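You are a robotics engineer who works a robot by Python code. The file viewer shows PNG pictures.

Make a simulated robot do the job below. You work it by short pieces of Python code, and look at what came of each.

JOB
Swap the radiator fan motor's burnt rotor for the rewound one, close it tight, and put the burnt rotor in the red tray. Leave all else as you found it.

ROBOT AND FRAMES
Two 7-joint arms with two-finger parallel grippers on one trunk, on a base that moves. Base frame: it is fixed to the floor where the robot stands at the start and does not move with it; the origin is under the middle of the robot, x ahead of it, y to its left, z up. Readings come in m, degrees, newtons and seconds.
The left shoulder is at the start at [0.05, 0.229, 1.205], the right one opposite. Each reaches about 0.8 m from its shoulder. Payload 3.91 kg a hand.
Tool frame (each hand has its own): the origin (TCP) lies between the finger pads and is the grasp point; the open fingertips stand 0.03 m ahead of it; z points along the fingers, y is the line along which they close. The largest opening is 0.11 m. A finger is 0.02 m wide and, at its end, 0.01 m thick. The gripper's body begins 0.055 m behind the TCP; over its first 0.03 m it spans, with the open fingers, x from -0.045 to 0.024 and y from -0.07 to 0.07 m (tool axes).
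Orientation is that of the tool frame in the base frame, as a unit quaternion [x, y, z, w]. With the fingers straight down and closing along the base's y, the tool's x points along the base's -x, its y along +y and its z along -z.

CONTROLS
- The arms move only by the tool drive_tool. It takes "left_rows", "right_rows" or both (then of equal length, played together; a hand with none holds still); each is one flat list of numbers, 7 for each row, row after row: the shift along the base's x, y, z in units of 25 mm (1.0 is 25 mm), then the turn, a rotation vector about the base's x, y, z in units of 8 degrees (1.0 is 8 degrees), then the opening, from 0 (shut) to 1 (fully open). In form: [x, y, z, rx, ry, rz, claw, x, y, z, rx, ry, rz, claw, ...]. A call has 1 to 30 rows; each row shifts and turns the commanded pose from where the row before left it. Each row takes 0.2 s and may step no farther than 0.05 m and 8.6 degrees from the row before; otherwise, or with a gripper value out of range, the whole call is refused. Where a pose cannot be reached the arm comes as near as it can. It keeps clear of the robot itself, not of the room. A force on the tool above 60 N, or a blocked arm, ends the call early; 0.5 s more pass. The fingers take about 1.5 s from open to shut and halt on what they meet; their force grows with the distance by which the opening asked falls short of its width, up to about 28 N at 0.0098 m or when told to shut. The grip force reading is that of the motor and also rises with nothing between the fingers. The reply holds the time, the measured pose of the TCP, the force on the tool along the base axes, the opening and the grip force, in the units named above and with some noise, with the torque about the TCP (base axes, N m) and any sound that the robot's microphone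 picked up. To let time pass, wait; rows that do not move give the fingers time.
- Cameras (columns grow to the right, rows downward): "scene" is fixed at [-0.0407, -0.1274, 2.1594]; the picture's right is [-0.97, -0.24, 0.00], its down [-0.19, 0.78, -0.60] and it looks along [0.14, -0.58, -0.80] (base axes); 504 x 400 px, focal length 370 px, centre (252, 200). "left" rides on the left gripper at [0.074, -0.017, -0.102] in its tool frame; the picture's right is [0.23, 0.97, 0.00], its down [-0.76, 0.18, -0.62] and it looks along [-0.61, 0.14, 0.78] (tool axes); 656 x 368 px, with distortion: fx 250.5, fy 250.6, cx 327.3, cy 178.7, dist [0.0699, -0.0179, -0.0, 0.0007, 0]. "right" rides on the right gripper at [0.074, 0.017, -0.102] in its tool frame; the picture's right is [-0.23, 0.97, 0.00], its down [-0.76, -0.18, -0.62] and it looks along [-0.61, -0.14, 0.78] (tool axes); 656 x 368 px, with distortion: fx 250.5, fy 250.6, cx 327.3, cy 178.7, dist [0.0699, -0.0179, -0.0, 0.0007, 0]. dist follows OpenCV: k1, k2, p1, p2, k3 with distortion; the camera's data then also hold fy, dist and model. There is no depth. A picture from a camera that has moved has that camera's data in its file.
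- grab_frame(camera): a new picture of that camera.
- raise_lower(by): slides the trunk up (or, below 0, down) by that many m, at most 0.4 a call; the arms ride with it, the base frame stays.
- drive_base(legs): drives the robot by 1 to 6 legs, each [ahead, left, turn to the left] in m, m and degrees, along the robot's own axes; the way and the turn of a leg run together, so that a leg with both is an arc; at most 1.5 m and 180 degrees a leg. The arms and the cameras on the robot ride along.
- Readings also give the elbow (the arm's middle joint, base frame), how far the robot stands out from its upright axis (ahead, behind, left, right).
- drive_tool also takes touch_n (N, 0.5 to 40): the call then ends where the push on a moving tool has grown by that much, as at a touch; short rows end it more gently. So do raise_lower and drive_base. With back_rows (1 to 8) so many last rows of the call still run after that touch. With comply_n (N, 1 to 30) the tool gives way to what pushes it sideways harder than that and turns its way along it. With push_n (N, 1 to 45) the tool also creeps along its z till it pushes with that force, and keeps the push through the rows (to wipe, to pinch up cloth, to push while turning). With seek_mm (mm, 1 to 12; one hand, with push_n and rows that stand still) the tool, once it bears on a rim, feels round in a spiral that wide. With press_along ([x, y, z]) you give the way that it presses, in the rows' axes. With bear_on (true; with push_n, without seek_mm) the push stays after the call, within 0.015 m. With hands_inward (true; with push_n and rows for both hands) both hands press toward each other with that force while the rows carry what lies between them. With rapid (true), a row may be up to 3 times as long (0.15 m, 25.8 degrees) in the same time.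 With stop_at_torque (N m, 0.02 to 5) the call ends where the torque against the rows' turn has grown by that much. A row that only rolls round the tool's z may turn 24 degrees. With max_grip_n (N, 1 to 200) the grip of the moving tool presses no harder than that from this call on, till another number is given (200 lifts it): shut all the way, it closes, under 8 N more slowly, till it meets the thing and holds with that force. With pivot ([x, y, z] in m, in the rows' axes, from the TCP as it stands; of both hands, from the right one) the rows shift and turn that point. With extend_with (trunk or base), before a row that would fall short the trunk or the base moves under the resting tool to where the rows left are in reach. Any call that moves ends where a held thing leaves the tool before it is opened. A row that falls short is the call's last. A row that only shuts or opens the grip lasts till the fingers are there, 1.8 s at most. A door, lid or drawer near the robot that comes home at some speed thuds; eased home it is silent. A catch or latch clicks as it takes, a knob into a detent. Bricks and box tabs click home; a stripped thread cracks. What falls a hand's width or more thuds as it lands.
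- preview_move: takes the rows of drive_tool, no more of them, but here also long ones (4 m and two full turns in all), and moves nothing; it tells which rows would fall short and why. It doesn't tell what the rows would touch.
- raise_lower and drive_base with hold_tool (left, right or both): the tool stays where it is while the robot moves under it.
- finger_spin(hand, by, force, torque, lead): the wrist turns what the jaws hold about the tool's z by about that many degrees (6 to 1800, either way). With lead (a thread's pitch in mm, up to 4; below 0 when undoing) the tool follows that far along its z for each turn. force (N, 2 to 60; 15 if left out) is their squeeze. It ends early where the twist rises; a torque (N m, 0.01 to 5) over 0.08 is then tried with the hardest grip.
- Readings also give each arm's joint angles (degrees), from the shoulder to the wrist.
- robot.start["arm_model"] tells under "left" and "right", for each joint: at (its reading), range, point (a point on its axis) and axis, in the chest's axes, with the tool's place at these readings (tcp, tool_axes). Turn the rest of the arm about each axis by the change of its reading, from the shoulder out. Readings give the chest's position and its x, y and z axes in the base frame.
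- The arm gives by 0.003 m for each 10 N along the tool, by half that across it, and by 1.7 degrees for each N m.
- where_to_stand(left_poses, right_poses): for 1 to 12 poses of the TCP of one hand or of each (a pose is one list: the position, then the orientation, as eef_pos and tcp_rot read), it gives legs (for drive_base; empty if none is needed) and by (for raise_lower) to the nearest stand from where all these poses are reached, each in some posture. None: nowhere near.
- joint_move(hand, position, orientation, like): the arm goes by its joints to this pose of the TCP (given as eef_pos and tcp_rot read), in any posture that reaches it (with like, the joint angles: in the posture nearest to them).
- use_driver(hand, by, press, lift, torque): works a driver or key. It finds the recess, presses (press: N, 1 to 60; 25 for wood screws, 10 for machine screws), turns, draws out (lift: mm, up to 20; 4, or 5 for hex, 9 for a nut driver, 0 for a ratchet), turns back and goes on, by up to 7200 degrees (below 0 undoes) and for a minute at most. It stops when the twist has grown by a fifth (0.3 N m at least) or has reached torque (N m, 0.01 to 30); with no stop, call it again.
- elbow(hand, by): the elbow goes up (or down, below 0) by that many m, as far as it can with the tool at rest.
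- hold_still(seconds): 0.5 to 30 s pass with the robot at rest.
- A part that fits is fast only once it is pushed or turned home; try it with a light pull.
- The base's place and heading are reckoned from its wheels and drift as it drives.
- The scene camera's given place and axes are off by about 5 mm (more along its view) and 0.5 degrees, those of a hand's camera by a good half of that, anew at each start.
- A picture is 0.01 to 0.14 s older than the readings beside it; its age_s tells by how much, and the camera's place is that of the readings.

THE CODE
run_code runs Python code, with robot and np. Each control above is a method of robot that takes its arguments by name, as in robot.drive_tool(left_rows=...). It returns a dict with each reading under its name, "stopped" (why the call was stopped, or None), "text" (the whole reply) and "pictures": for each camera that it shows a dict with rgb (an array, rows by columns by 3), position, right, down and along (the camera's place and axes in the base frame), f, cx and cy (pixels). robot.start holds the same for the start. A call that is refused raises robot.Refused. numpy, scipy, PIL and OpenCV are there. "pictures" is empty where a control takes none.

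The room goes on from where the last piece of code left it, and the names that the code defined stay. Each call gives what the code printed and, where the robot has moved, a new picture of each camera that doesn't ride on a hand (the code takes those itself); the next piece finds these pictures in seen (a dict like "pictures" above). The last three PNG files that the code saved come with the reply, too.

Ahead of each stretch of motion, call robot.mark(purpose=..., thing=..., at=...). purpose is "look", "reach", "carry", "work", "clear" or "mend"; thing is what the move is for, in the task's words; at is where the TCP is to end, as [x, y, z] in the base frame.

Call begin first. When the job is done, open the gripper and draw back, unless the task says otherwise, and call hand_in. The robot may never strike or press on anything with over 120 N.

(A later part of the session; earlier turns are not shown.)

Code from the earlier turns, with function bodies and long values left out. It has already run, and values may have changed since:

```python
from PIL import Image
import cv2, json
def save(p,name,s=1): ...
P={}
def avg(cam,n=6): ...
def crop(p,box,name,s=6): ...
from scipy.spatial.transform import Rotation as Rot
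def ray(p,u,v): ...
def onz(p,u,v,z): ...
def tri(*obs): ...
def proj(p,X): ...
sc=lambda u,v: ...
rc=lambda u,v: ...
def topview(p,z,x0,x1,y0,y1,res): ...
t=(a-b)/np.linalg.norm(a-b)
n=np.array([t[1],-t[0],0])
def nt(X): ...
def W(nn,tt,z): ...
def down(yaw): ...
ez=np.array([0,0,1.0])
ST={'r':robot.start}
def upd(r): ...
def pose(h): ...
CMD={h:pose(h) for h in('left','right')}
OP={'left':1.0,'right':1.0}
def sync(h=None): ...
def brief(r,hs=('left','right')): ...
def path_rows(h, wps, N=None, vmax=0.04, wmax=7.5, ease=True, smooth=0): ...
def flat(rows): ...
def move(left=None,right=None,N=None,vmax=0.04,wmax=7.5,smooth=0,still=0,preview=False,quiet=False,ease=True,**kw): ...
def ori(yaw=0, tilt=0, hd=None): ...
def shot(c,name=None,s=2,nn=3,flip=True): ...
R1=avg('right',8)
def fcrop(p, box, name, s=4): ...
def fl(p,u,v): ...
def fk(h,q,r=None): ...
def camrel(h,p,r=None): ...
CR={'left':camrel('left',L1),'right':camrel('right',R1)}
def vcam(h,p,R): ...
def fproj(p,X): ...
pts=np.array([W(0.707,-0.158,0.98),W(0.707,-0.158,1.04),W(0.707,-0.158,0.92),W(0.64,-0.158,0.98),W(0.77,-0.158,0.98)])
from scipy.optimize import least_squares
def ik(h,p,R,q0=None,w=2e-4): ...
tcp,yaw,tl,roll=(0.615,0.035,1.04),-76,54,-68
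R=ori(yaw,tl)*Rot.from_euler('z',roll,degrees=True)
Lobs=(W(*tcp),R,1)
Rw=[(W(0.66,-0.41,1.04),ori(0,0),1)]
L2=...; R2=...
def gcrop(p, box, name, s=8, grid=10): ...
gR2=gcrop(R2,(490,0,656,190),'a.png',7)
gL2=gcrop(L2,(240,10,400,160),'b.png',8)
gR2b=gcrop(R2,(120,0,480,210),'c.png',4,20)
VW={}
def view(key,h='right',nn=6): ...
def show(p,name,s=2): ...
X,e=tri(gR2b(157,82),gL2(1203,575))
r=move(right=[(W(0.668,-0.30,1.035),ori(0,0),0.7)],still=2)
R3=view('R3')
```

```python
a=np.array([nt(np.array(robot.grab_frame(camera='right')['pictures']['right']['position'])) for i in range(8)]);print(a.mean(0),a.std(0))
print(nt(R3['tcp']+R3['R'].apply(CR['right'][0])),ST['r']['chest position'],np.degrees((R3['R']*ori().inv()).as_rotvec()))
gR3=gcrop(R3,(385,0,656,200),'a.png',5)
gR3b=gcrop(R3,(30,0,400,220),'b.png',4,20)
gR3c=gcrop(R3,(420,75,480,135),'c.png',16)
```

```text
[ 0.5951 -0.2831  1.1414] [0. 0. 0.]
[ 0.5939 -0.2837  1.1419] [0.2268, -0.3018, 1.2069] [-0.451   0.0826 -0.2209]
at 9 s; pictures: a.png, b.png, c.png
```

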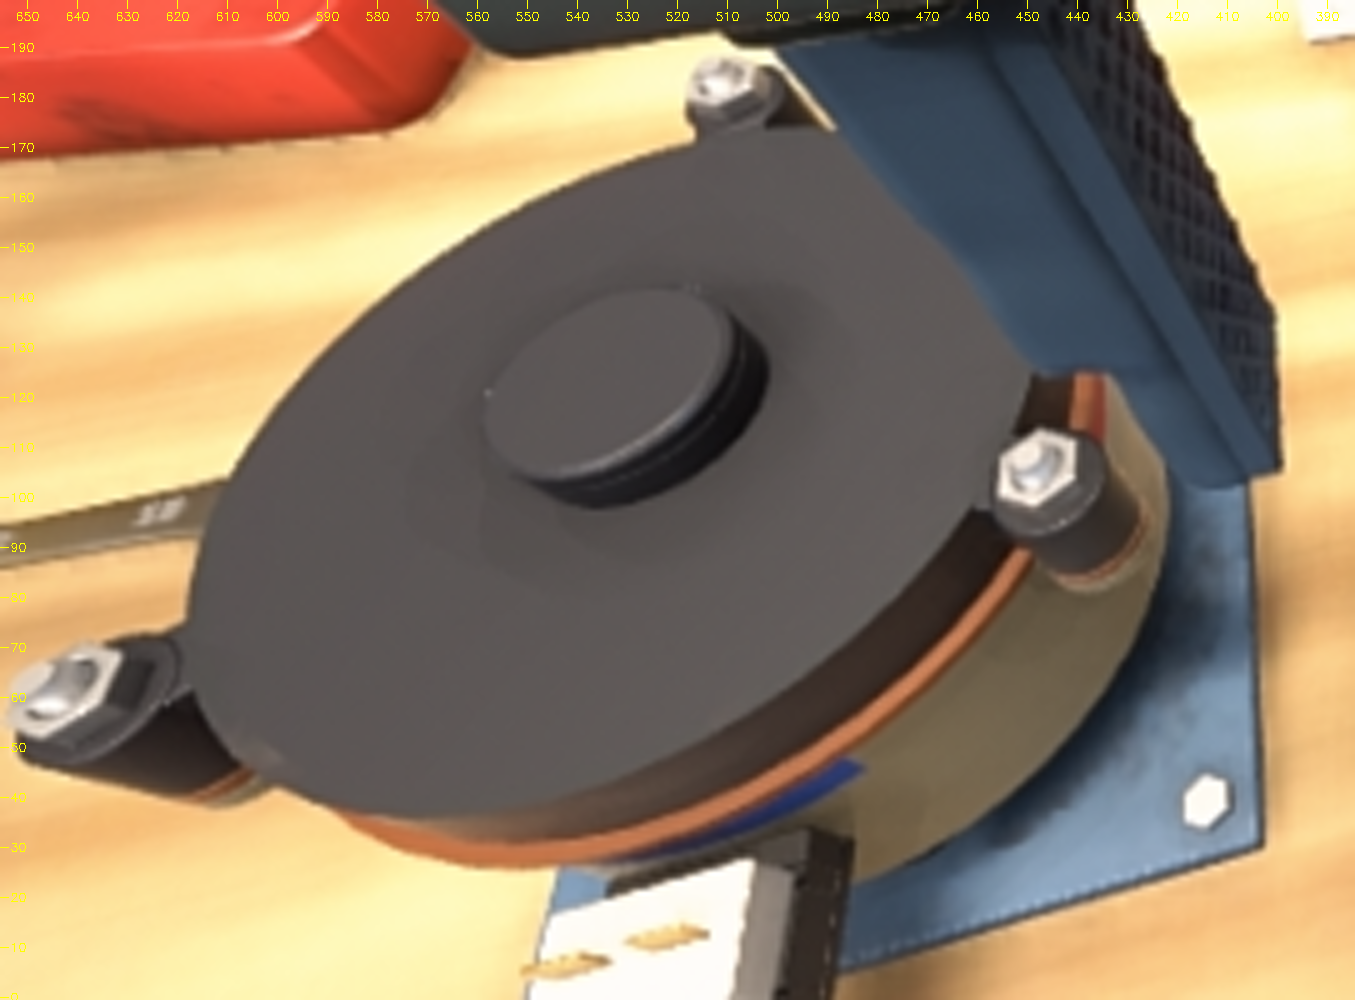

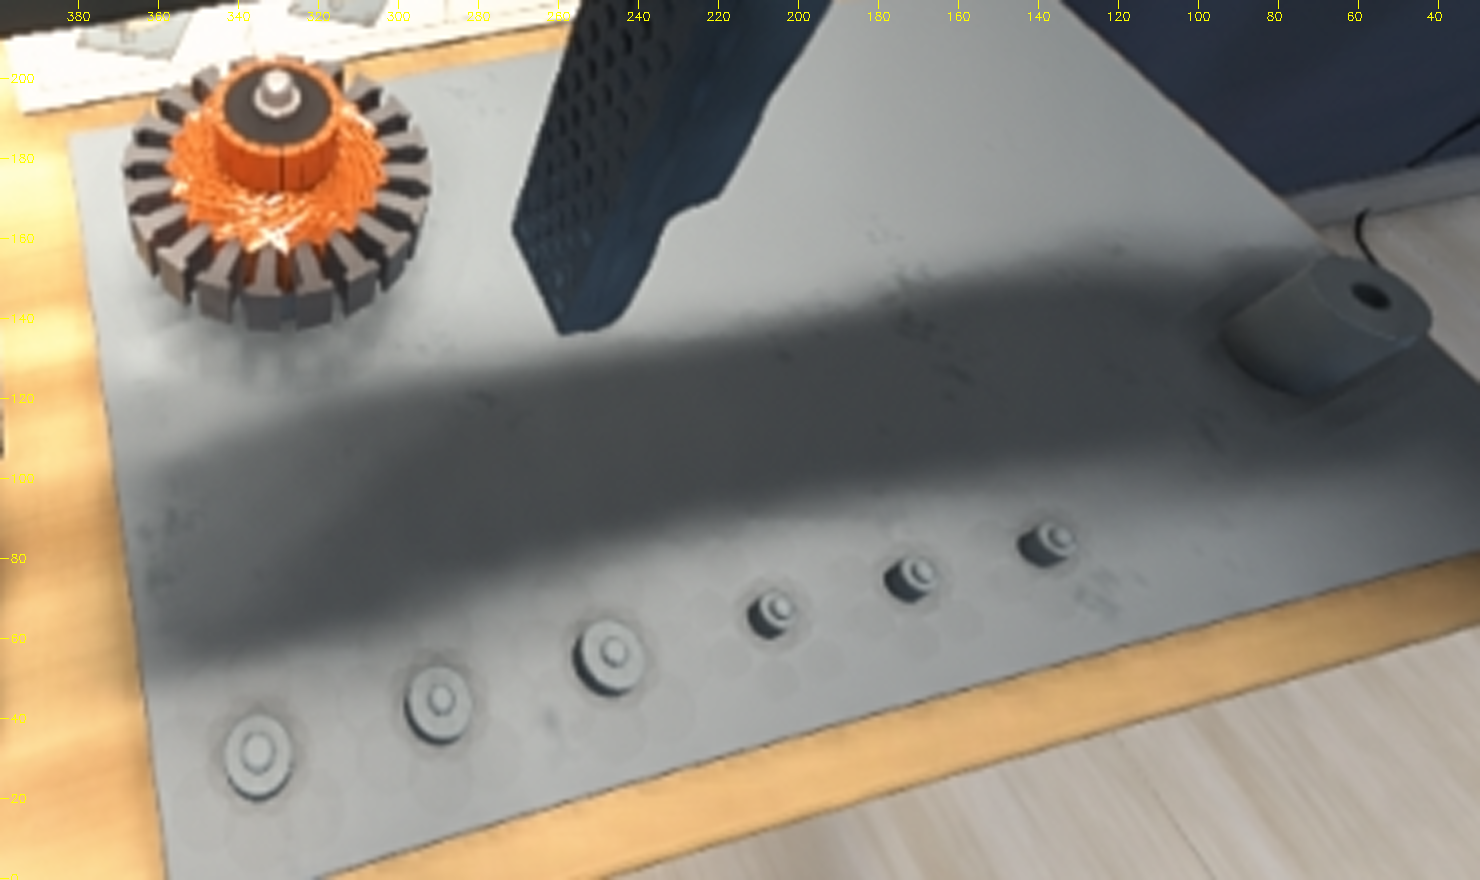

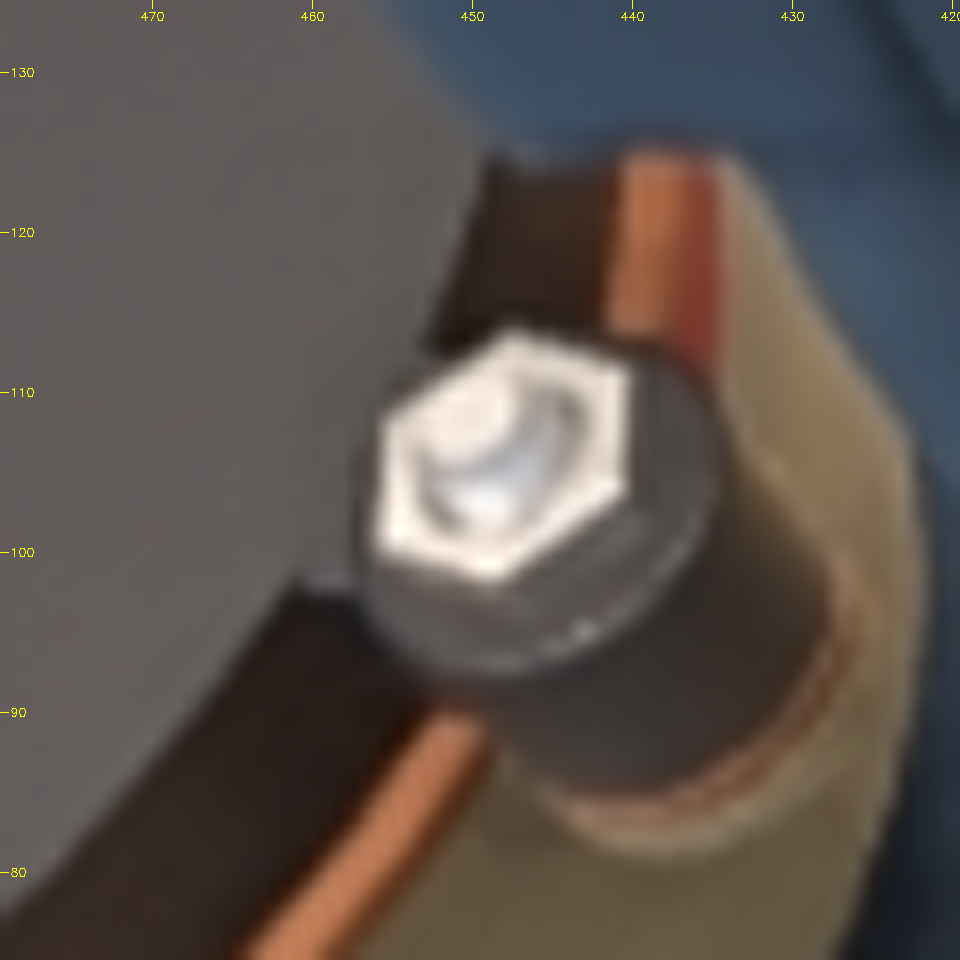

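```python
for i in range(6):
    r=upd(robot.hold_still(seconds=0.5));p=robot.grab_frame(camera='right')['pictures']['right']
    print(nt(np.array(r['right_eef_pos'])),nt(np.array(p['position'])),nt(fk('right',r['right_joint angles'])[0][-1]),r['chest position'],r['right_tcp_rot'],np.array(p['along']))
```

```text
[ 0.6681 -0.3019  1.0389] [ 0.5951 -0.2832  1.1413] [ 0.668  -0.3025  1.0379] [0.2269, -0.3017, 1.2069] [0.182, 0.983, -0.004, 0.0] [ 0.5153 -0.3536 -0.7807]
[ 0.668  -0.3018  1.0389] [ 0.5951 -0.2831  1.1413] [ 0.668  -0.3025  1.0379] [0.2269, -0.3017, 1.2069] [0.182, 0.983, -0.004, 0.0] [ 0.5153 -0.3534 -0.7808]
[ 0.668  -0.3018  1.0389] [ 0.5951 -0.2831  1.1413] [ 0.668  -0.3025  1.0379] [0.2269, -0.3017, 1.2069] [0.182, 0.983, -0.004, 0.0] [ 0.5154 -0.3534 -0.7807]
[ 0.668  -0.3018  1.0389] [ 0.5951 -0.2831  1.1413] [ 0.668  -0.3025  1.0379] [0.2269, -0.3017, 1.2069] [0.182, 0.983, -0.004, 0.0] [ 0.5154 -0.3535 -0.7807]
[ 0.6681 -0.3019  1.0389] [ 0.5951 -0.2832  1.1413] [ 0.668  -0.3025  1.0379] [0.2269, -0.3017, 1.2069] [0.182, 0.983, -0.004, 0.0] [ 0.5154 -0.3535 -0.7807]
[ 0.668  -0.3018  1.0389] [ 0.5951 -0.2832  1.1413] [ 0.668  -0.3025  1.0379] [0.2269, -0.3017, 1.2069] [0.182, 0.983, -0.004, 0.0] [ 0.5154 -0.3535 -0.7807]
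at 12 s; pictures: scene
```

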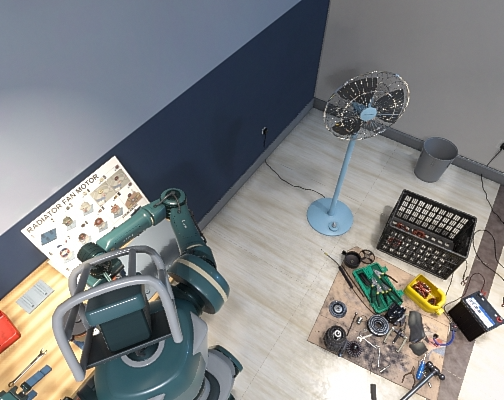

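```python
def camR(p): 
    M=np.array([p['right'],p['down'],p['along']]).T; return Rot.from_matrix(M)
p0=P['right'];Rt0=Rot.from_quat(robot.start['right_tcp_rot'])
print(Rt0.inv().apply(np.array([p0['right'],p0['down'],p0['along']])))
RC={'right':Rot.from_matrix(np.array([[-0.2278,0.9737,0],[-0.7612,-0.1781,-0.6236],[-0.6072,-0.1421,0.7817]]).T),'left':Rot.from_matrix(np.array([[0.2278,0.9737,0],[-0.7612,0.1781,-0.6236],[-0.6072,0.1421,0.7817]]).T)}
OFF={'right':np.array([0.074,0.0173,-0.1025]),'left':np.array([0.074,-0.0173,-0.1025])}
def tcp_of(p,h='right'):
    R=camR(p)*RC[h].inv();return np.array(p['position'])-R.apply(OFF[h]),R
for p in (P['right'],R1,R2,R3):
    x,R=tcp_of(p);print(x,nt(x),np.degrees((R*ori().inv()).as_rotvec()))
```

```text
[[-0.2278  0.9736  0.0015]
 [-0.7609 -0.1772 -0.6243]
 [-0.6075 -0.1435  0.7812]]
[ 0.3257 -0.4497  1.0849] [ 0.464  -0.305   1.0849] [ 0.014  -0.0278 20.7538]
[ 0.588  -0.7152  1.1341] [ 0.8033 -0.4604  1.1341] [-13.69   -35.3945   0.7083]
[ 0.4718 -0.6158  1.0379] [ 0.6595 -0.4086  1.0379] [ 0.1498 -0.0681  0.1883]
[ 0.5189 -0.5188  1.0391] [ 0.6691 -0.3012  1.0391] [-0.3795  0.1151 -0.094 ]
at 12 s; pictures: none, as the robot has not moved
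```

```python
R2['gap']=0.1101
FO=[(gR2b(985,271),+1,-1),(gR2b(930,169),-1,-1),(gR2b(192,446),+1,+1),(gR2b(196,312),-1,+1),(gR3b(561,334),+1,-1),(gR3b(513,230),-1,-1),(gR3(1281,468),+1,+1),(gR3(1276,312),-1,+1)]
def toolcam(x,h='right'):
    q=dict(R3);q['position']=OFF[h]+x[:3];M=(Rot.from_rotvec(x[3:6])*RC[h]).as_matrix();q['right'],q['down'],q['along']=M.T;return q
def res(x):
    c=toolcam(x);o=[]
    for (p,u,v),sx,sy in FO:
        o+=list((proj(c,[sx*x[6]/2,sy*(p['gap']/2+x[7]),0.03+x[8]])[0]-[u,v])/0.5)
    return np.r_[o,x[:3]/0.003,x[3:6]/np.radians(0.3),(x[6]-0.02)/0.005,x[7]/0.001,x[8]/0.001]
s=least_squares(res,np.r_[np.zeros(6),0.02,0,0]);print(s.x,np.degrees(s.x[3:6]),s.fun.round(1));XC=s.x
def cal(p,h='right'):
    x,R=tcp_of(p,h);c=toolcam(XC if h=='right' else np.zeros(6),h);q=dict(p)
    q['position']=x+R.apply(c['position'])
    for k in('right','down','along'): q[k]=R.apply(c[k])
    return q
def ctri(*obs):
    X,e=tri(*[(cal(p),u,v) for p,u,v in obs]);return nt(X),e
def conz(o,z): return nt(onz(cal(o[0]),o[1],o[2],z))
print('stud',ctri(gR2(180,738),gR3c(470,417)))
hexR2=[(250,695),(300,712),(268,782),(195,817),(143,800)];hexR3=[(515,332),(630,372),(622,492),(488,580),(378,545)]
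for a,b in zip(hexR2,hexR3): print('hex',ctri(gR2(*a),gR3c(*b)))
print('bolt',ctri(gR2(830,1200),gR3(1207,802)))
print('rotor tip',ctri(gR2b(157,82),gR3b(275,80)))
for a,b in [((92,797),(257,750)),((307,733),(442,698)),((503,677),(616,651)),((685,627),(780,607)),((841,585),(923,572)),((989,548),(1061,537)),((1330,297),(1371,296))]: print('peg',ctri(gR2b(*a),gR3b(*b)))
```

```text
[-0.0029 -0.002   0.002   0.0024 -0.0008 -0.001   0.0193  0.0015 -0.0002] [ 0.1361 -0.0434 -0.0564] [-0.5 -0.7  0.   0.   0.1  1.  -0.2 -0.9  0.2 -0.1  0.5  1.1 -0.6 -0.2
  0.6 -0.1 -1.  -0.7  0.7  0.5 -0.1 -0.2 -0.1  1.5 -0.2]
stud (array([ 0.6886, -0.22  ,  0.9689]), [0.0001, 0.0001])
hex (array([ 0.6942, -0.2201,  0.965 ]), [0.0003, 0.0003])
hex (array([ 0.6912, -0.2251,  0.9648]), [0.0002, 0.0002])
hex (array([ 0.6851, -0.2251,  0.9648]), [0.0006, 0.0006])
hex (array([ 0.6833, -0.2193,  0.9637]), [0.0002, 0.0002])
hex (array([ 0.6857, -0.2149,  0.9645]), [0.0002, 0.0002])
bolt (array([ 0.6649, -0.218 ,  0.8631]), [0.0001, 0.0001])
rotor tip (array([ 0.7697, -0.3235,  0.9535]), [0.0004, 0.0004])
peg (array([ 0.6401, -0.29  ,  0.8694]), [0.0003, 0.0003])
peg (array([ 0.6407, -0.3354,  0.869 ]), [0.0002, 0.0002])
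peg (array([ 0.6411, -0.3803,  0.8693]), [0.0001, 0.0001])
peg (array([ 0.6418, -0.425 ,  0.869 ]), [0.0003, 0.0003])
peg (array([ 0.6423, -0.4656,  0.8679]), [0.0, 0.0])
peg (array([ 0.6426, -0.5053,  0.8684]), [0.0002, 0.0002])
peg (array([ 0.6789, -0.6145,  0.8911]), [0.0002, 0.0002])
at 12 s; pictures: none, as the robot has not moved
```

```python
CMD['right']=(tcp_of(R3)[0]*0.5+0.5*fk('right',ST['r']['right_joint angles'])[0][-1],ori(0,0))
r=move(right=[(W(0.6885,-0.220,1.012),ori(-3,0),0.19)],still=2)
R4=view('R4');show(R4,'a.png');print(nt(tcp_of(R4)[0]),nt(fk('right',r['right_joint angles'])[0][-1]),np.degrees((tcp_of(R4)[1]*ori(-3).inv()).as_rotvec()))
gR4=gcrop(R4,(280,70,380,170),'b.png',11)
```

```text
t 13.3 stopped: None
  right nt [ 0.686  -0.2181  1.0086] F [0.6, 0.5, 0.0] T [0.0, -0.01, 0.01] gap 0.0214 gf 0.1 J [80.4, 20.1, -81.7, 110.8, -96.8, 98.4, -86.5]
  > right joints allow a turn about the tool's z of: [260.0, -80.0]
[ 0.6865 -0.217   1.0082] [ 0.6858 -0.2189  1.0084] [-0.4822  0.0953 -0.2269]
at 13 s; pictures: scene, a.png, b.png
```

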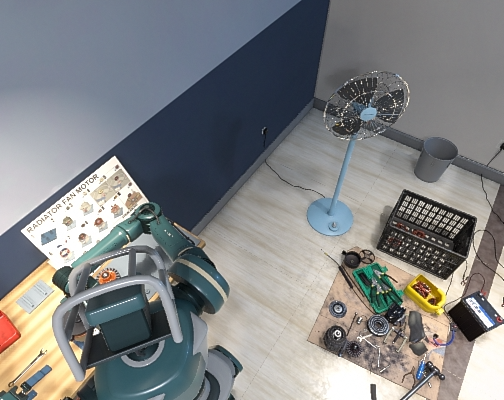

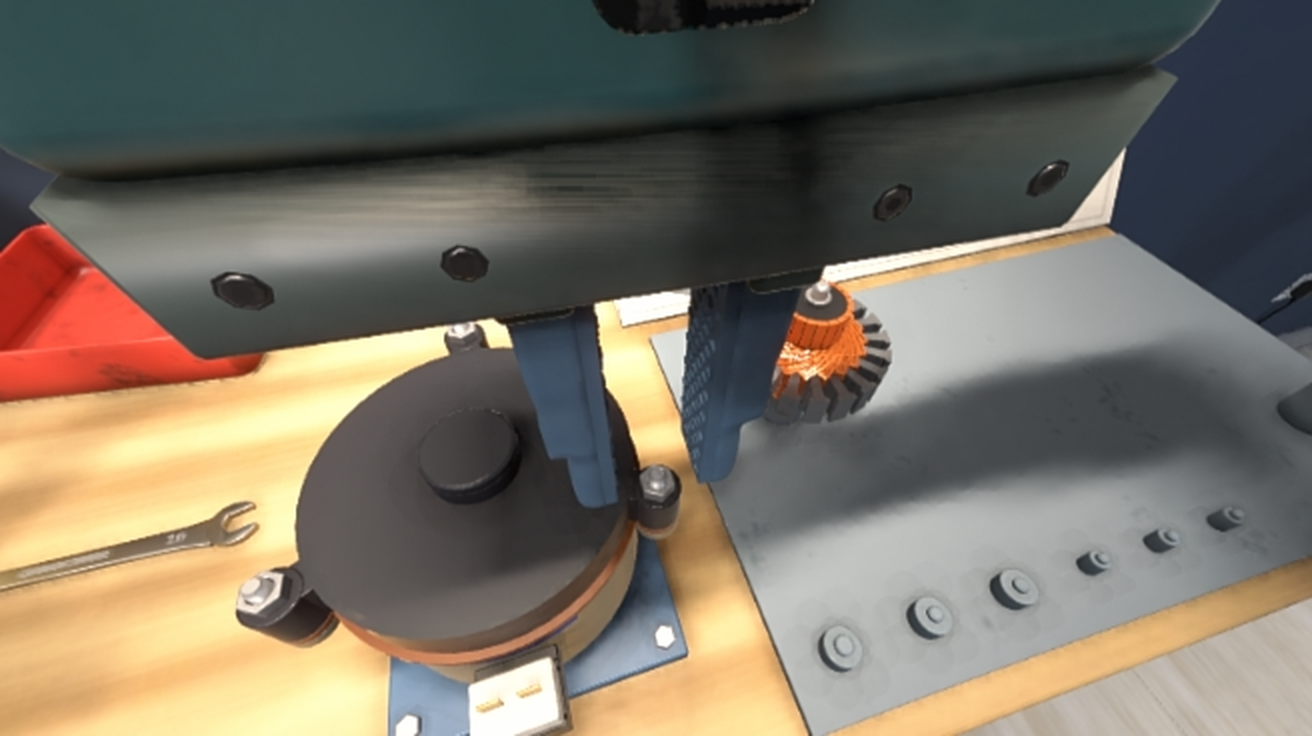

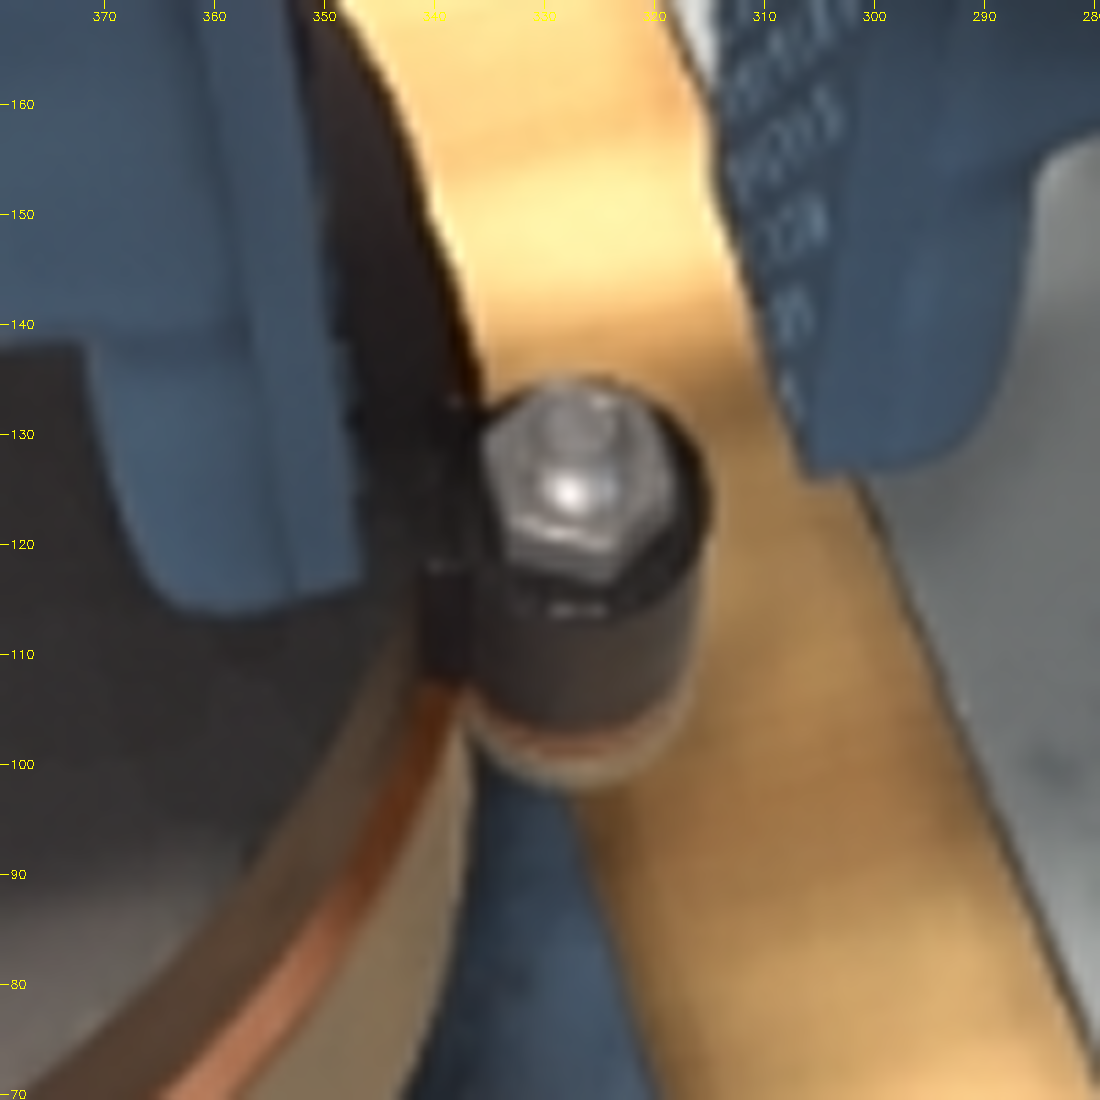

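```python
FO+= [(gR4(806,476),+1,-1),(gR4(364,578),+1,+1)]
s=least_squares(res,np.r_[np.zeros(6),0.02,0,0]);print(s.x,np.degrees(s.x[3:6]),s.fun.round(1));XC=s.x
print('stud',ctri(gR2(180,738),gR3c(470,417),gR4(581,425)))
print('hex',ctri(gR2(268,782),gR3c(622,492),gR4(672,490)),ctri(gR2(195,817),gR3c(488,580),gR4(607,550)),ctri(gR2(143,800),gR3c(378,545),gR4(508,527)))
gR4a=gcrop(R4,(340,0,560,215),'a.png',6)
gR4b=gcrop(R4,(0,0,270,240),'b.png',5,20)
```

```text
[-0.0037 -0.0022  0.0032  0.0024 -0.0007 -0.0008  0.0191  0.0009 -0.0004] [ 0.1396 -0.0407 -0.0433] [-0.8 -0.7 -0.1  0.1  0.3  0.7 -0.1 -1.   0.6 -0.2  0.9  1.  -1.1 -0.2
  0.1 -0.1 -0.4 -0.2  0.8  0.7 -1.2 -0.7  1.1  0.5 -0.1 -0.1 -0.2  0.9
 -0.4]
stud (array([ 0.6891, -0.22  ,  0.9673]), [0.0003, 0.0006, 0.0009])
hex (array([ 0.6859, -0.2247,  0.9627]), [0.0002, 0.001, 0.0008]) (array([ 0.6835, -0.2198,  0.9628]), [0.0002, 0.0007, 0.0009]) (array([ 0.6863, -0.2149,  0.9629]), [0.0002, 0.0006, 0.0008])
at 13 s; pictures: a.png, b.png
```

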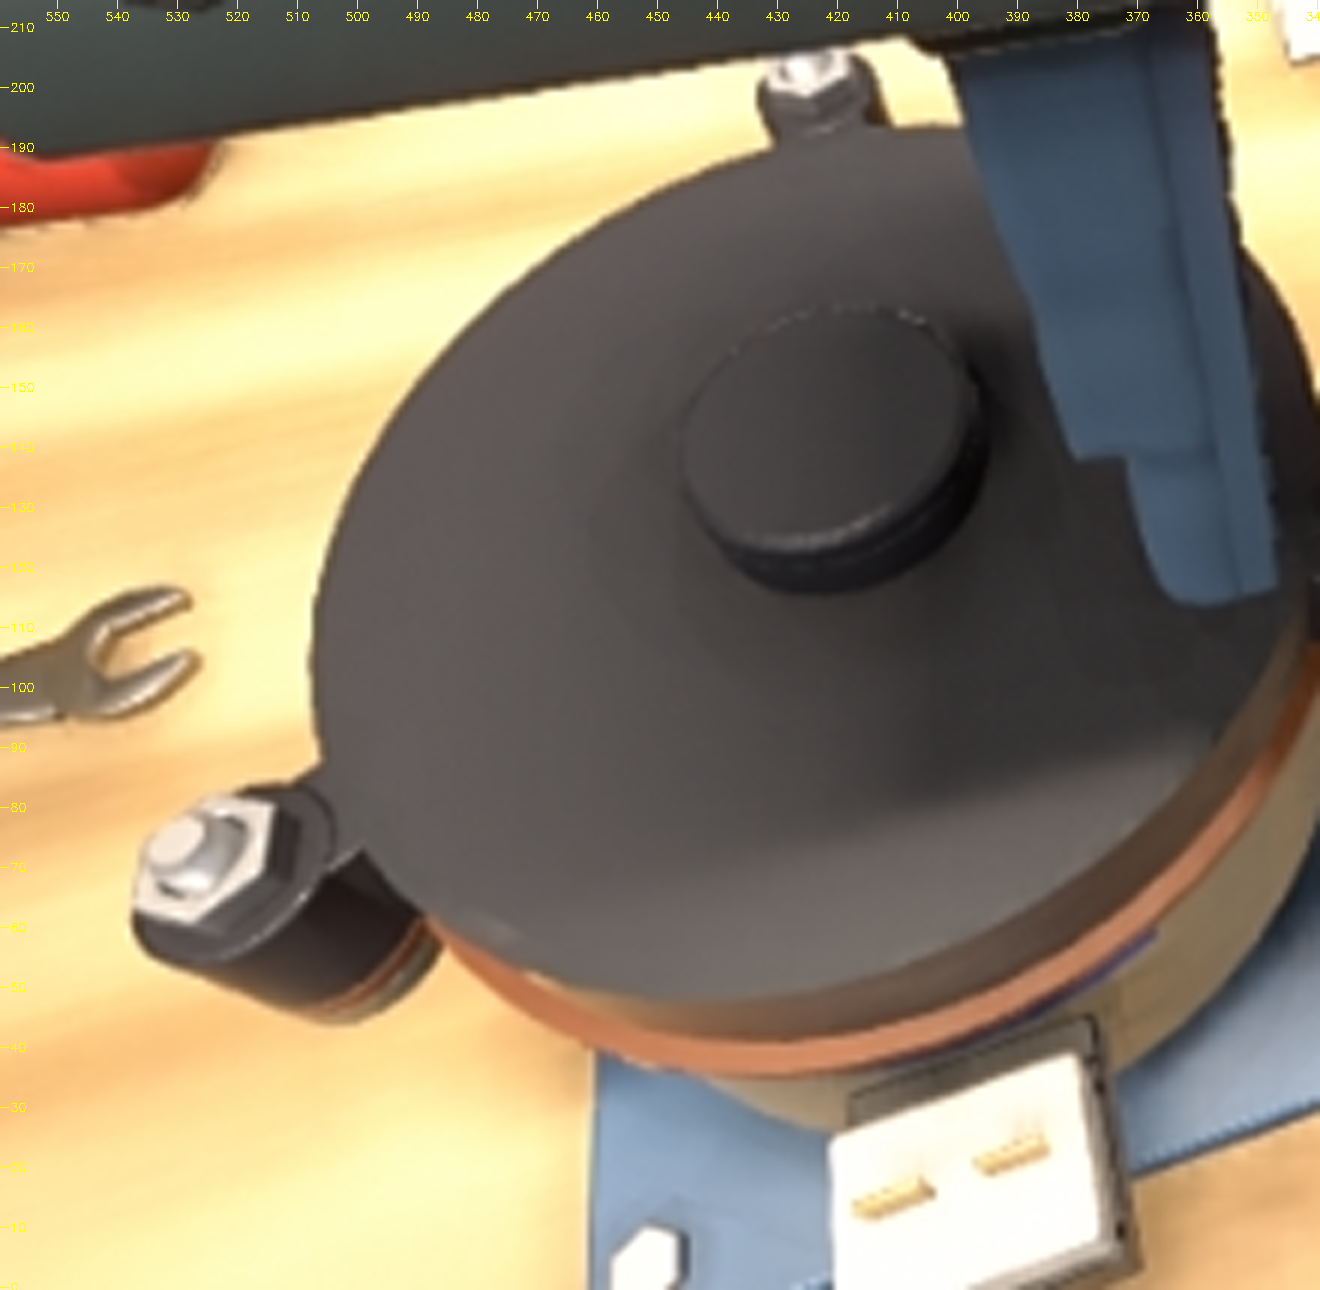

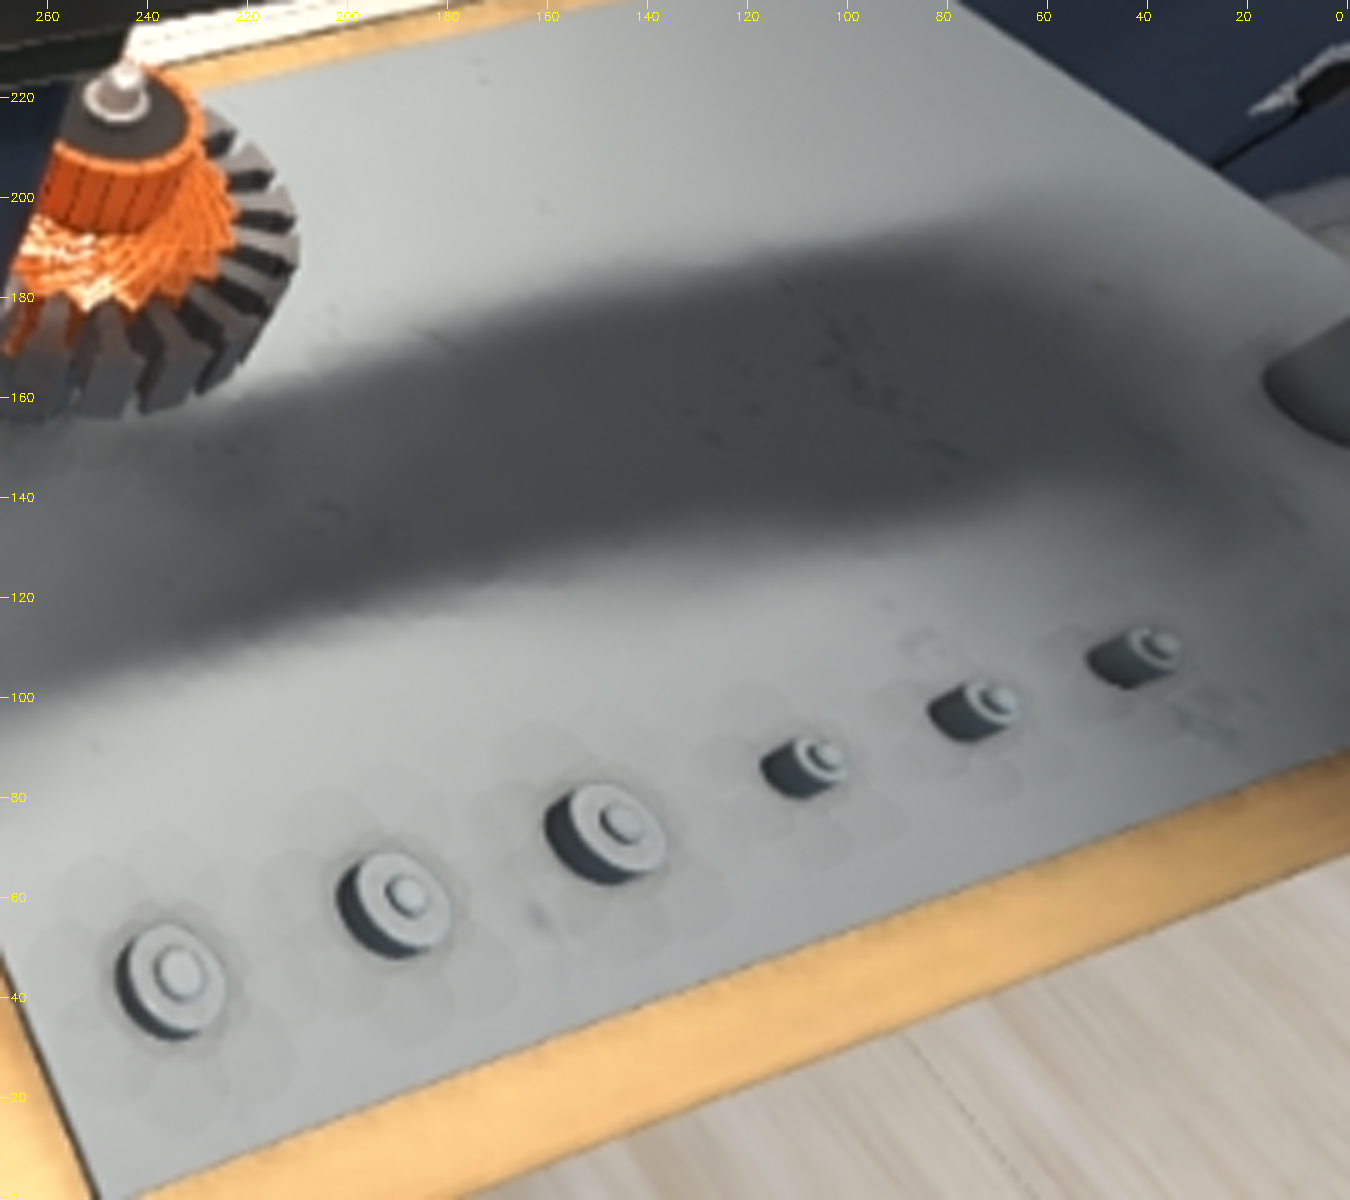

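```python
VW['R2']=R2
B=np.array([n,t,ez]) # world->bench
def Wv(x): return B.T@np.asarray(x,float)
OBS={'p1':[gR2b(92,797),gR3b(257,750),gR4b(180,971)],'p2':[gR2b(307,733),gR3b(442,698),gR4b(408,893)],'p3':[gR2b(503,677),gR3b(616,651),gR4b(624,822)],
'p4':[gR2b(685,627),gR3b(780,607),gR4b(824,754)],'p5':[gR2b(841,585),gR3b(923,572),gR4b(997,697)],'p6':[gR2b(989,548),gR3b(1061,537),gR4b(1161,645)],
'stand':[gR2b(1330,297),gR3b(1371,296)],'boltFR':[gR2(830,1200),gR3(1207,802),fl(R4,664,636)],
'A':[gR2(180,738),gR3c(470,417),gR4(581,425)],'B':[gR3(28,692),gR4a(176,843)],'rot':[gR2b(157,82),gR3b(275,80),gR4b(125,72)],
'h1':[gR2(268,782),gR3c(622,492),gR4(672,490)],'h2':[gR2(195,817),gR3c(488,580),gR4(607,550)],'h3':[gR2(143,800),gR3c(378,545),gR4(508,527)],
'Bh1':[gR3(122,652),gR4a(272,803)],'Bh2':[gR3(110,688),gR4a(264,868)],'Bh3':[gR3(50,735),gR4a(188,925)],
'conn':[gR3(757,858),gR4a(1079,1052)],'earj':[gR3(188,622),gR4a(324,764)]}
def camof(x,R,base):
    c=toolcam(XC);q=dict(base);q['position']=x+R.apply(c['position'])
    for k in('right','down','along'): q[k]=R.apply(c[k])
    return q
def ba(OBS,sp=0.001,sr=0.15):
    views=[];
    for o in OBS.values():
        for p,u,v in o:
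            if not any(p is w for w in views): views.append(p)
    names=list(OBS);X0=np.array([tri(*[(cal(p),u,v) for p,u,v in OBS[k]])[0] for k in names]);T0=[tcp_of(p) for p in views];nv=len(views)
    def f(x):
        cams=[camof(T0[i][0]+x[6*i:6*i+3],Rot.from_rotvec(x[6*i+3:6*i+6])*T0[i][1],views[i]) for i in range(nv)];X=x[6*nv:].reshape(-1,3);o=[]
        for j,k in enumerate(names):
            for p,u,v in OBS[k]:
                i=[a is p for a in views].index(True);o+=list((proj(cams[i],X[j])[0]-[u,v])/0.4)
        d=x[:6*nv].reshape(-1,6)
        return np.r_[o,(d[:,:3]/sp).ravel(),(d[:,3:]/np.radians(sr)).ravel()]
    s=least_squares(f,np.r_[np.zeros(6*nv),X0.ravel()],loss='soft_l1',x_scale=0.001)
    for i,p in enumerate(views):
        p['pose']=(T0[i][0]+s.x[6*i:6*i+3],Rot.from_rotvec(s.x[6*i+3:6*i+6])*T0[i][1]);print('view',nt(p['pose'][0]),(B@s.x[6*i:6*i+3]*1000).round(1),np.degrees(s.x[6*i+3:6*i+6]).round(2))
    print('rms',np.sqrt(np.mean(s.fun[:-6*nv]**2))*0.4)
    return {k:nt(x) for k,x in zip(names,s.x[6*nv:].reshape(-1,3))}
def cal(p,h='right'):
    if h=='left': return p
    return camof(*(p['pose'] if 'pose' in p else tcp_of(p)),p)
LM=ba(OBS)
for k,v in LM.items(): print(k,v)
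def fitcirc(obs,z=None,r0=0.05):
    def f(x):
        zz=x[3] if z is None else z
        return [np.linalg.norm(conz(o,zz)[:2]-x[:2])-x[2] for o in obs]
    zz=0.96 if z is None else z
    c=np.mean([conz(o,zz) for o in obs],0)
    s=least_squares(f,[c[0],c[1],r0,zz],x_scale=0.001);return s.x.round(4),round(float(np.sqrt(np.mean(s.fun**2))),5)
cov=[gR4a(*a) for a in [(311,650),(345,490),(450,335),(600,215),(740,155),(930,125),(440,925),(560,985),(720,1000),(900,965),(1100,855)]]+[gR3(*a) for a in [(187,600),(232,475),(370,305),(520,207),(660,152),(800,128),(300,795),(450,818),(650,770),(850,640),(1020,420)]]+[gR2(*a) for a in [(150,208),(300,245),(375,330),(385,420),(340,570),(270,665)]]
print('cover',fitcirc(cov))
boss=[gR4a(*a) for a in [(682,440),(720,365),(800,317),(900,312),(965,370),(700,505),(790,545),(900,510),(960,440)]]+[gR3(*a) for a in [(485,420),(520,355),(600,303),(680,290),(730,325),(720,385),(640,450),(560,478),(510,465)]]
print('boss',fitcirc(boss,r0=0.013))
```

```text
view [ 0.6593 -0.4087  1.0378] [-0.1 -0.1 -0.1] [-0.04 -0.01 -0.01]
view [ 0.6687 -0.3011  1.0384] [-0.4  0.1 -0.7] [ 0.03 -0.05  0.01]
view [ 0.687  -0.217   1.0091] [0.5 0.  0.9] [-0.01  0.1   0.03]
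rms 0.2918487640428122
p1 [ 0.6409 -0.29    0.8673]
p2 [ 0.6415 -0.3354  0.8665]
p3 [ 0.6419 -0.3806  0.8663]
p4 [ 0.6427 -0.4256  0.8656]
p5 [ 0.6432 -0.4663  0.8651]
p6 [ 0.6435 -0.5064  0.865 ]
stand [ 0.6803 -0.6173  0.8871]
boltFR [ 0.6659 -0.2177  0.8605]
A [ 0.6892 -0.22    0.9671]
B [ 0.6864 -0.1109  0.9692]
rot [ 0.7698 -0.3239  0.9523]
h1 [ 0.686  -0.2248  0.9626]
h2 [ 0.6837 -0.2199  0.9625]
h3 [ 0.6864 -0.215   0.9627]
Bh1 [ 0.6904 -0.115   0.9645]
Bh2 [ 0.686  -0.114   0.9622]
Bh3 [ 0.6831 -0.108   0.9609]
conn [ 0.6561 -0.1773  0.9338]
earj [ 0.6956 -0.1159  0.9591]
cover (array([ 0.7147, -0.1639,  0.0527,  0.9575]), 0.00037)
boss (array([ 0.7143, -0.1648,  0.0145,  0.9688]), 0.00028)
at 13 s; pictures: none, as the robot has not moved
```

```python
def ba(OBS,sp=0.001,sr=0.15,level=(),verbose=True):
    global XC
    views=[];
    for o in OBS.values():
        for p,u,v in o:
            if not any(p is w for w in views): views.append(p)
    names=list(OBS);X0=np.array([tri(*[(cal(p),u,v) for p,u,v in OBS[k]])[0] for k in names]);T0=[tcp_of(p) for p in views];nv=len(views)
    idx={k:[[a is p for a in views].index(True) for p,u,v in OBS[k]] for k in names}
    def f(x):
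        global XC
        XC=x[-9:];x=x[:-9]
        cams=[camof(T0[i][0]+x[6*i:6*i+3],Rot.from_rotvec(x[6*i+3:6*i+6])*T0[i][1],views[i]) for i in range(nv)];X=x[6*nv:].reshape(-1,3);o=[]
        for j,k in enumerate(names):
            for i,(p,u,v) in zip(idx[k],OBS[k]):
                o+=list((proj(cams[i],X[j])[0]-[u,v])/0.4)
        f.no=len(o)
        for g in level:
            zs=np.array([X[names.index(k)][2] for k in g]);o+=list((zs-zs.mean())/0.0002)
        d=x[:6*nv].reshape(-1,6)
        return np.r_[o,(d[:,:3]/sp).ravel(),(d[:,3:]/np.radians(sr)).ravel(),res(XC)]
    s=least_squares(f,np.r_[np.zeros(6*nv),X0.ravel(),XC],loss='soft_l1',x_scale=0.001,f_scale=2);f(s.x);XC=s.x[-9:].copy()
    for i,p in enumerate(views):
        p['pose']=(T0[i][0]+s.x[6*i:6*i+3],Rot.from_rotvec(s.x[6*i+3:6*i+6])*T0[i][1])
        if verbose: print('view',nt(p['pose'][0]),(B@s.x[6*i:6*i+3]*1000).round(1),np.degrees(s.x[6*i+3:6*i+6]).round(2))
    print('rms',np.sqrt(np.mean(s.fun[:f.no]**2))*0.4,'XC',XC[:3],np.degrees(XC[3:6]),XC[6:])
    return {k:nt(x) for k,x in zip(names,s.x[6*nv:-9].reshape(-1,3))}
LEV=[('p1','p2','p3'),('p4','p5','p6'),('A','B'),('h1','h2','h3','Bh1','Bh2')]
LM=ba(OBS,level=LEV)
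for k,v in LM.items(): print(k,v)
print('cover',fitcirc(cov));print('boss',fitcirc(boss,r0=0.013))
print('C',conz(gR3(718,73),LM['A'][2]))
```

```text
view [ 0.6593 -0.4087  1.0379] [-0.1 -0.1  0. ] [-0.04 -0.   -0.02]
view [ 0.6687 -0.3011  1.0382] [-0.3  0.1 -0.8] [ 0.   -0.04 -0.  ]
view [ 0.687 -0.217  1.009] [0.5 0.  0.8] [-0.03  0.08  0.04]
rms 0.30013909994585636 XC [-0.0038 -0.0017  0.0033] [0.3167 0.0041 0.0148] [ 0.0191  0.0009 -0.0003]
p1 [ 0.6409 -0.2905  0.8668]
p2 [ 0.6414 -0.3358  0.8667]
p3 [ 0.6417 -0.381   0.8667]
p4 [ 0.6425 -0.426   0.8659]
p5 [ 0.6429 -0.4665  0.8659]
p6 [ 0.6432 -0.5066  0.8659]
stand [ 0.6797 -0.617   0.8885]
boltFR [ 0.666  -0.2181  0.8598]
A [ 0.6894 -0.2202  0.9666]
B [ 0.6872 -0.1097  0.9667]
rot [ 0.7698 -0.3242  0.9521]
h1 [ 0.6862 -0.2249  0.962 ]
h2 [ 0.6838 -0.22    0.9619]
h3 [ 0.6866 -0.215   0.962 ]
Bh1 [ 0.6915 -0.1138  0.962 ]
Bh2 [ 0.6864 -0.1142  0.9618]
Bh3 [ 0.6838 -0.1072  0.959 ]
conn [ 0.6563 -0.1773  0.9327]
earj [ 0.6963 -0.1152  0.9573]
cover (array([ 0.715 , -0.1639,  0.0527,  0.9567]), 0.00033)
boss (array([ 0.7148, -0.1646,  0.0145,  0.9676]), 0.0003)
C [ 0.7729 -0.166   0.9666]
at 13 s; pictures: none, as the robot has not moved
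```

```python
def here(h='right'):
    return tcp_of(robot.grab_frame(camera=h)['pictures'][h],h)
def path_rows(h,wps,N=None,vmax=0.04,wmax=7.5,ease=True,smooth=0):
    p0,R0=CMD[h]; pts=[(p0,R0,OP[h])]
    for p,R,o in wps:
        pts.append((pts[-1][0] if p is None else np.array(p,float),pts[-1][1] if R is None else R,pts[-1][2] if o is None else o))
    L=[max(np.linalg.norm(b[0]-a[0])/vmax,np.degrees((b[1]*a[1].inv()).magnitude())/wmax,1e-6) for a,b in zip(pts,pts[1:])]
    cum=np.r_[0,np.cumsum(L)];T=cum[-1]
    def wts(N):
        if not ease: return np.ones(N)
        i=np.arange(N);return np.minimum(1,np.minimum((i+1)/2.0,((N-i)/3.5)**1.5))
    if N is None:
        N=max(1,int(np.ceil(T)))
        while wts(N).max()/wts(N).sum()*T>1.0 or (ease and N<2): N+=1
    w=wts(N);ss=np.cumsum(w)/w.sum()*T
    def at(s):
        s=min(max(s,0),T);i=min(np.searchsorted(cum,s,side='right')-1,len(L)-1);f=(s-cum[i])/L[i];a,b=pts[i],pts[i+1]
        return a[0]+f*(b[0]-a[0]),Rot.from_rotvec(f*(b[1]*a[1].inv()).as_rotvec())*a[1],a[2]+f*(b[2]-a[2])
    rows=[];pp,RR=p0,R0
    for s in ss:
        p,R,o=at(s)
        if smooth:
            k=min(smooth,s,T-s); p=np.mean([at(s+x*k)[0] for x in np.linspace(-1,1,7)],0)
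        rows.append(list((p-pp)/0.025)+list(np.degrees((R*RR.inv()).as_rotvec())/8)+[float(min(1,max(0,o)))]);pp,RR=p,R
    return rows,(pp,RR),pts[-1][2]
def yaw_of(R):
    y=B@R.apply([0,1,0]);z=B@R.apply([0,0,1]);return round(np.degrees(np.arctan2(-y[0],y[1])),2),np.degrees(z[:2]).round(2)
def rep():
    x,R=here();print('   at',nt(x),'yaw,lean',yaw_of(R));return x,R
def go(wps,frm=None,**kw):
    # right hand; wps in bench coordinates: (n,t,z),yaw or Rot,opening. Starts from the measured pose.
    CMD['right']=frm or here()
    w=[(None if p is None else W(*p),(R if (R is None or isinstance(R,Rot)) else ori(R)),o) for p,R,o in wps]
    r=move(right=w,**kw)
    if not kw.get('preview'): rep()
    return r
robot.mark(purpose='reach',thing='near right nut',at=list(W(0.6894,-0.22,0.988)))
r=go([((0.6894,-0.22,0.997),-3,0.18),((0.6894,-0.22,0.985),-3,0.18)],frm=R4['pose'],vmax=0.003,ease=False,touch_n=2.5)
R5=view('R5');g=gcrop(R5,(280,80,380,180),'a.png',10)
L3=avg('left',5);gl=gcrop(L3,(220,20,340,140),'b.png',8)
```

```text
t 15.5 stopped: None
  right nt [ 0.6912 -0.2217  0.9893] F [0.0, 0.6, 0.3] T [-0.02, 0.0, 0.01] gap 0.0205 gf 0.1 J [78.3, 21.3, -83.1, 110.2, -99.1, 96.1, -88.4]
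  > right joints allow a turn about the tool's z of: [260.0, -80.0]
   at [ 0.6922 -0.2217  0.9888] yaw,lean (np.float64(-3.09), array([-0.28,  0.12]))
at 16 s; pictures: scene, a.png, b.png
```

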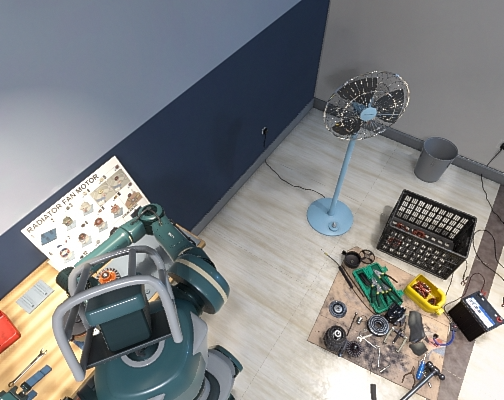

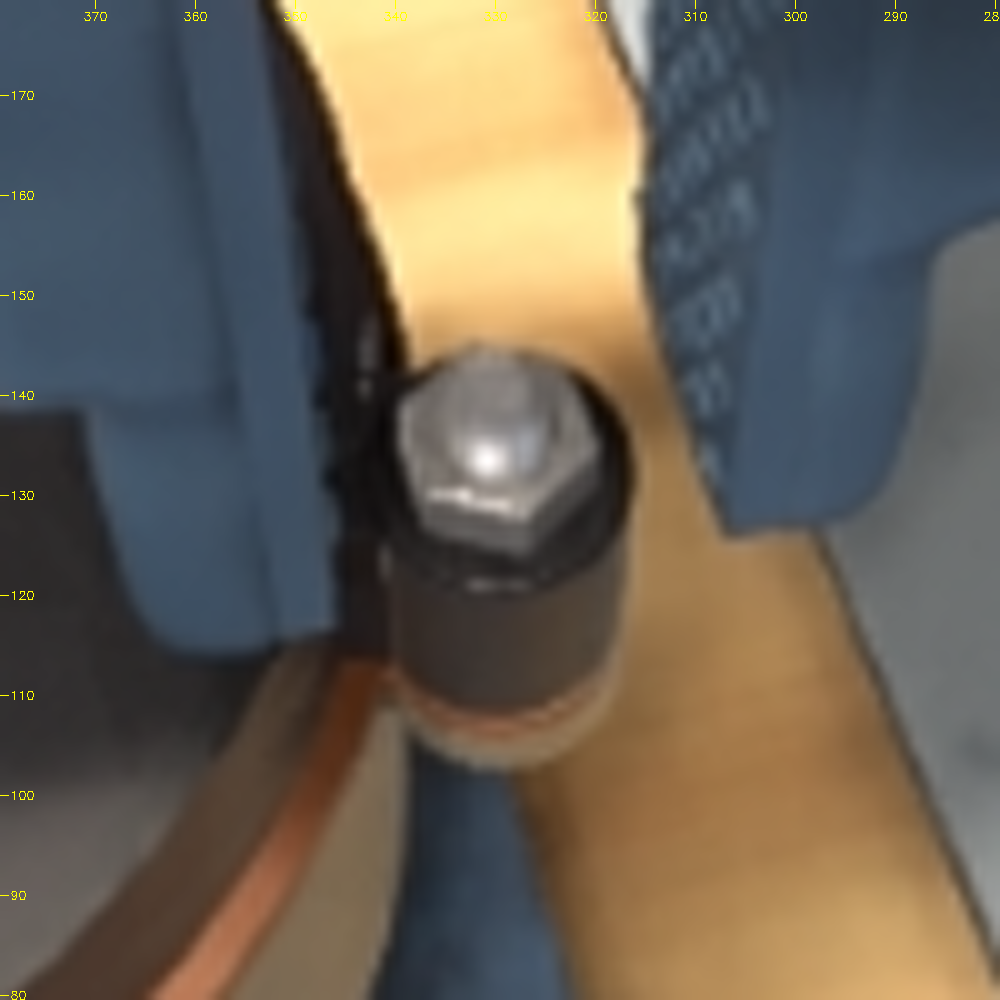

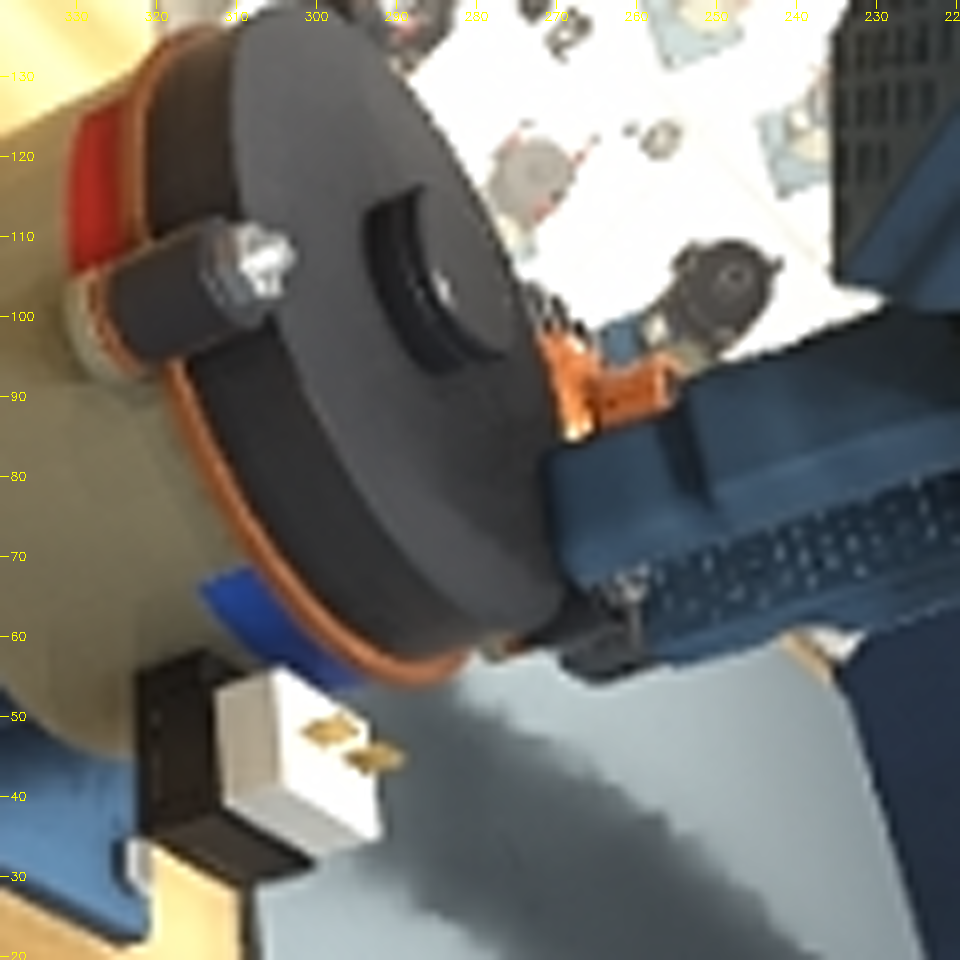

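```python
OBS['h1'].append(g(598,445));OBS['h2'].append(g(522,508));OBS['h3'].append(g(420,492));OBS['A'].append(g(492,385))
def locate(p,names=None,w=9,pose0=None):
    # draw the mapped landmarks into a picture
    c=cal(p);im=cv2.resize(p['rgb'],None,fx=2,fy=2,interpolation=cv2.INTER_CUBIC)
    for k,X in LM.items():
        u,v=proj(c,Wv(X))[0]
        if 0<u<656 and 0<v<368: cv2.circle(im,(int((u+0.5)*2*8-4),int((v+0.5)*2*8-4)),8,(255,0,0),-1,cv2.LINE_AA,3)
    return im[::-1,::-1]
Image.fromarray(locate(R5)).save('a.png')
hx=[g(598,445),g(522,508),g(420,492),g(398,405),g(482,345),g(575,362)]
for z in(0.961,0.962,0.963):
    H6=np.array([conz(o,z) for o in hx]);c=H6.mean(0);print(z,c,np.linalg.norm(H6-c,axis=1).mean(),np.degrees(np.arctan2(*(H6-c)[:,1::-1].T)).round())
g2=gcrop(R5,(340,0,600,215),'b.png',5)
```

```text
0.961 [ 0.6912 -0.2216  0.961 ] 0.005765894791609338 [-119.  178.  117.   61.   -5.  -63.]
0.962 [ 0.6907 -0.2215  0.962 ] 0.005720637261404186 [-119.  178.  117.   61.   -5.  -63.]
0.963 [ 0.6901 -0.2213  0.963 ] 0.005675379731199106 [-119.  178.  117.   61.   -5.  -63.]
at 16 s; pictures: a.png, b.png
```

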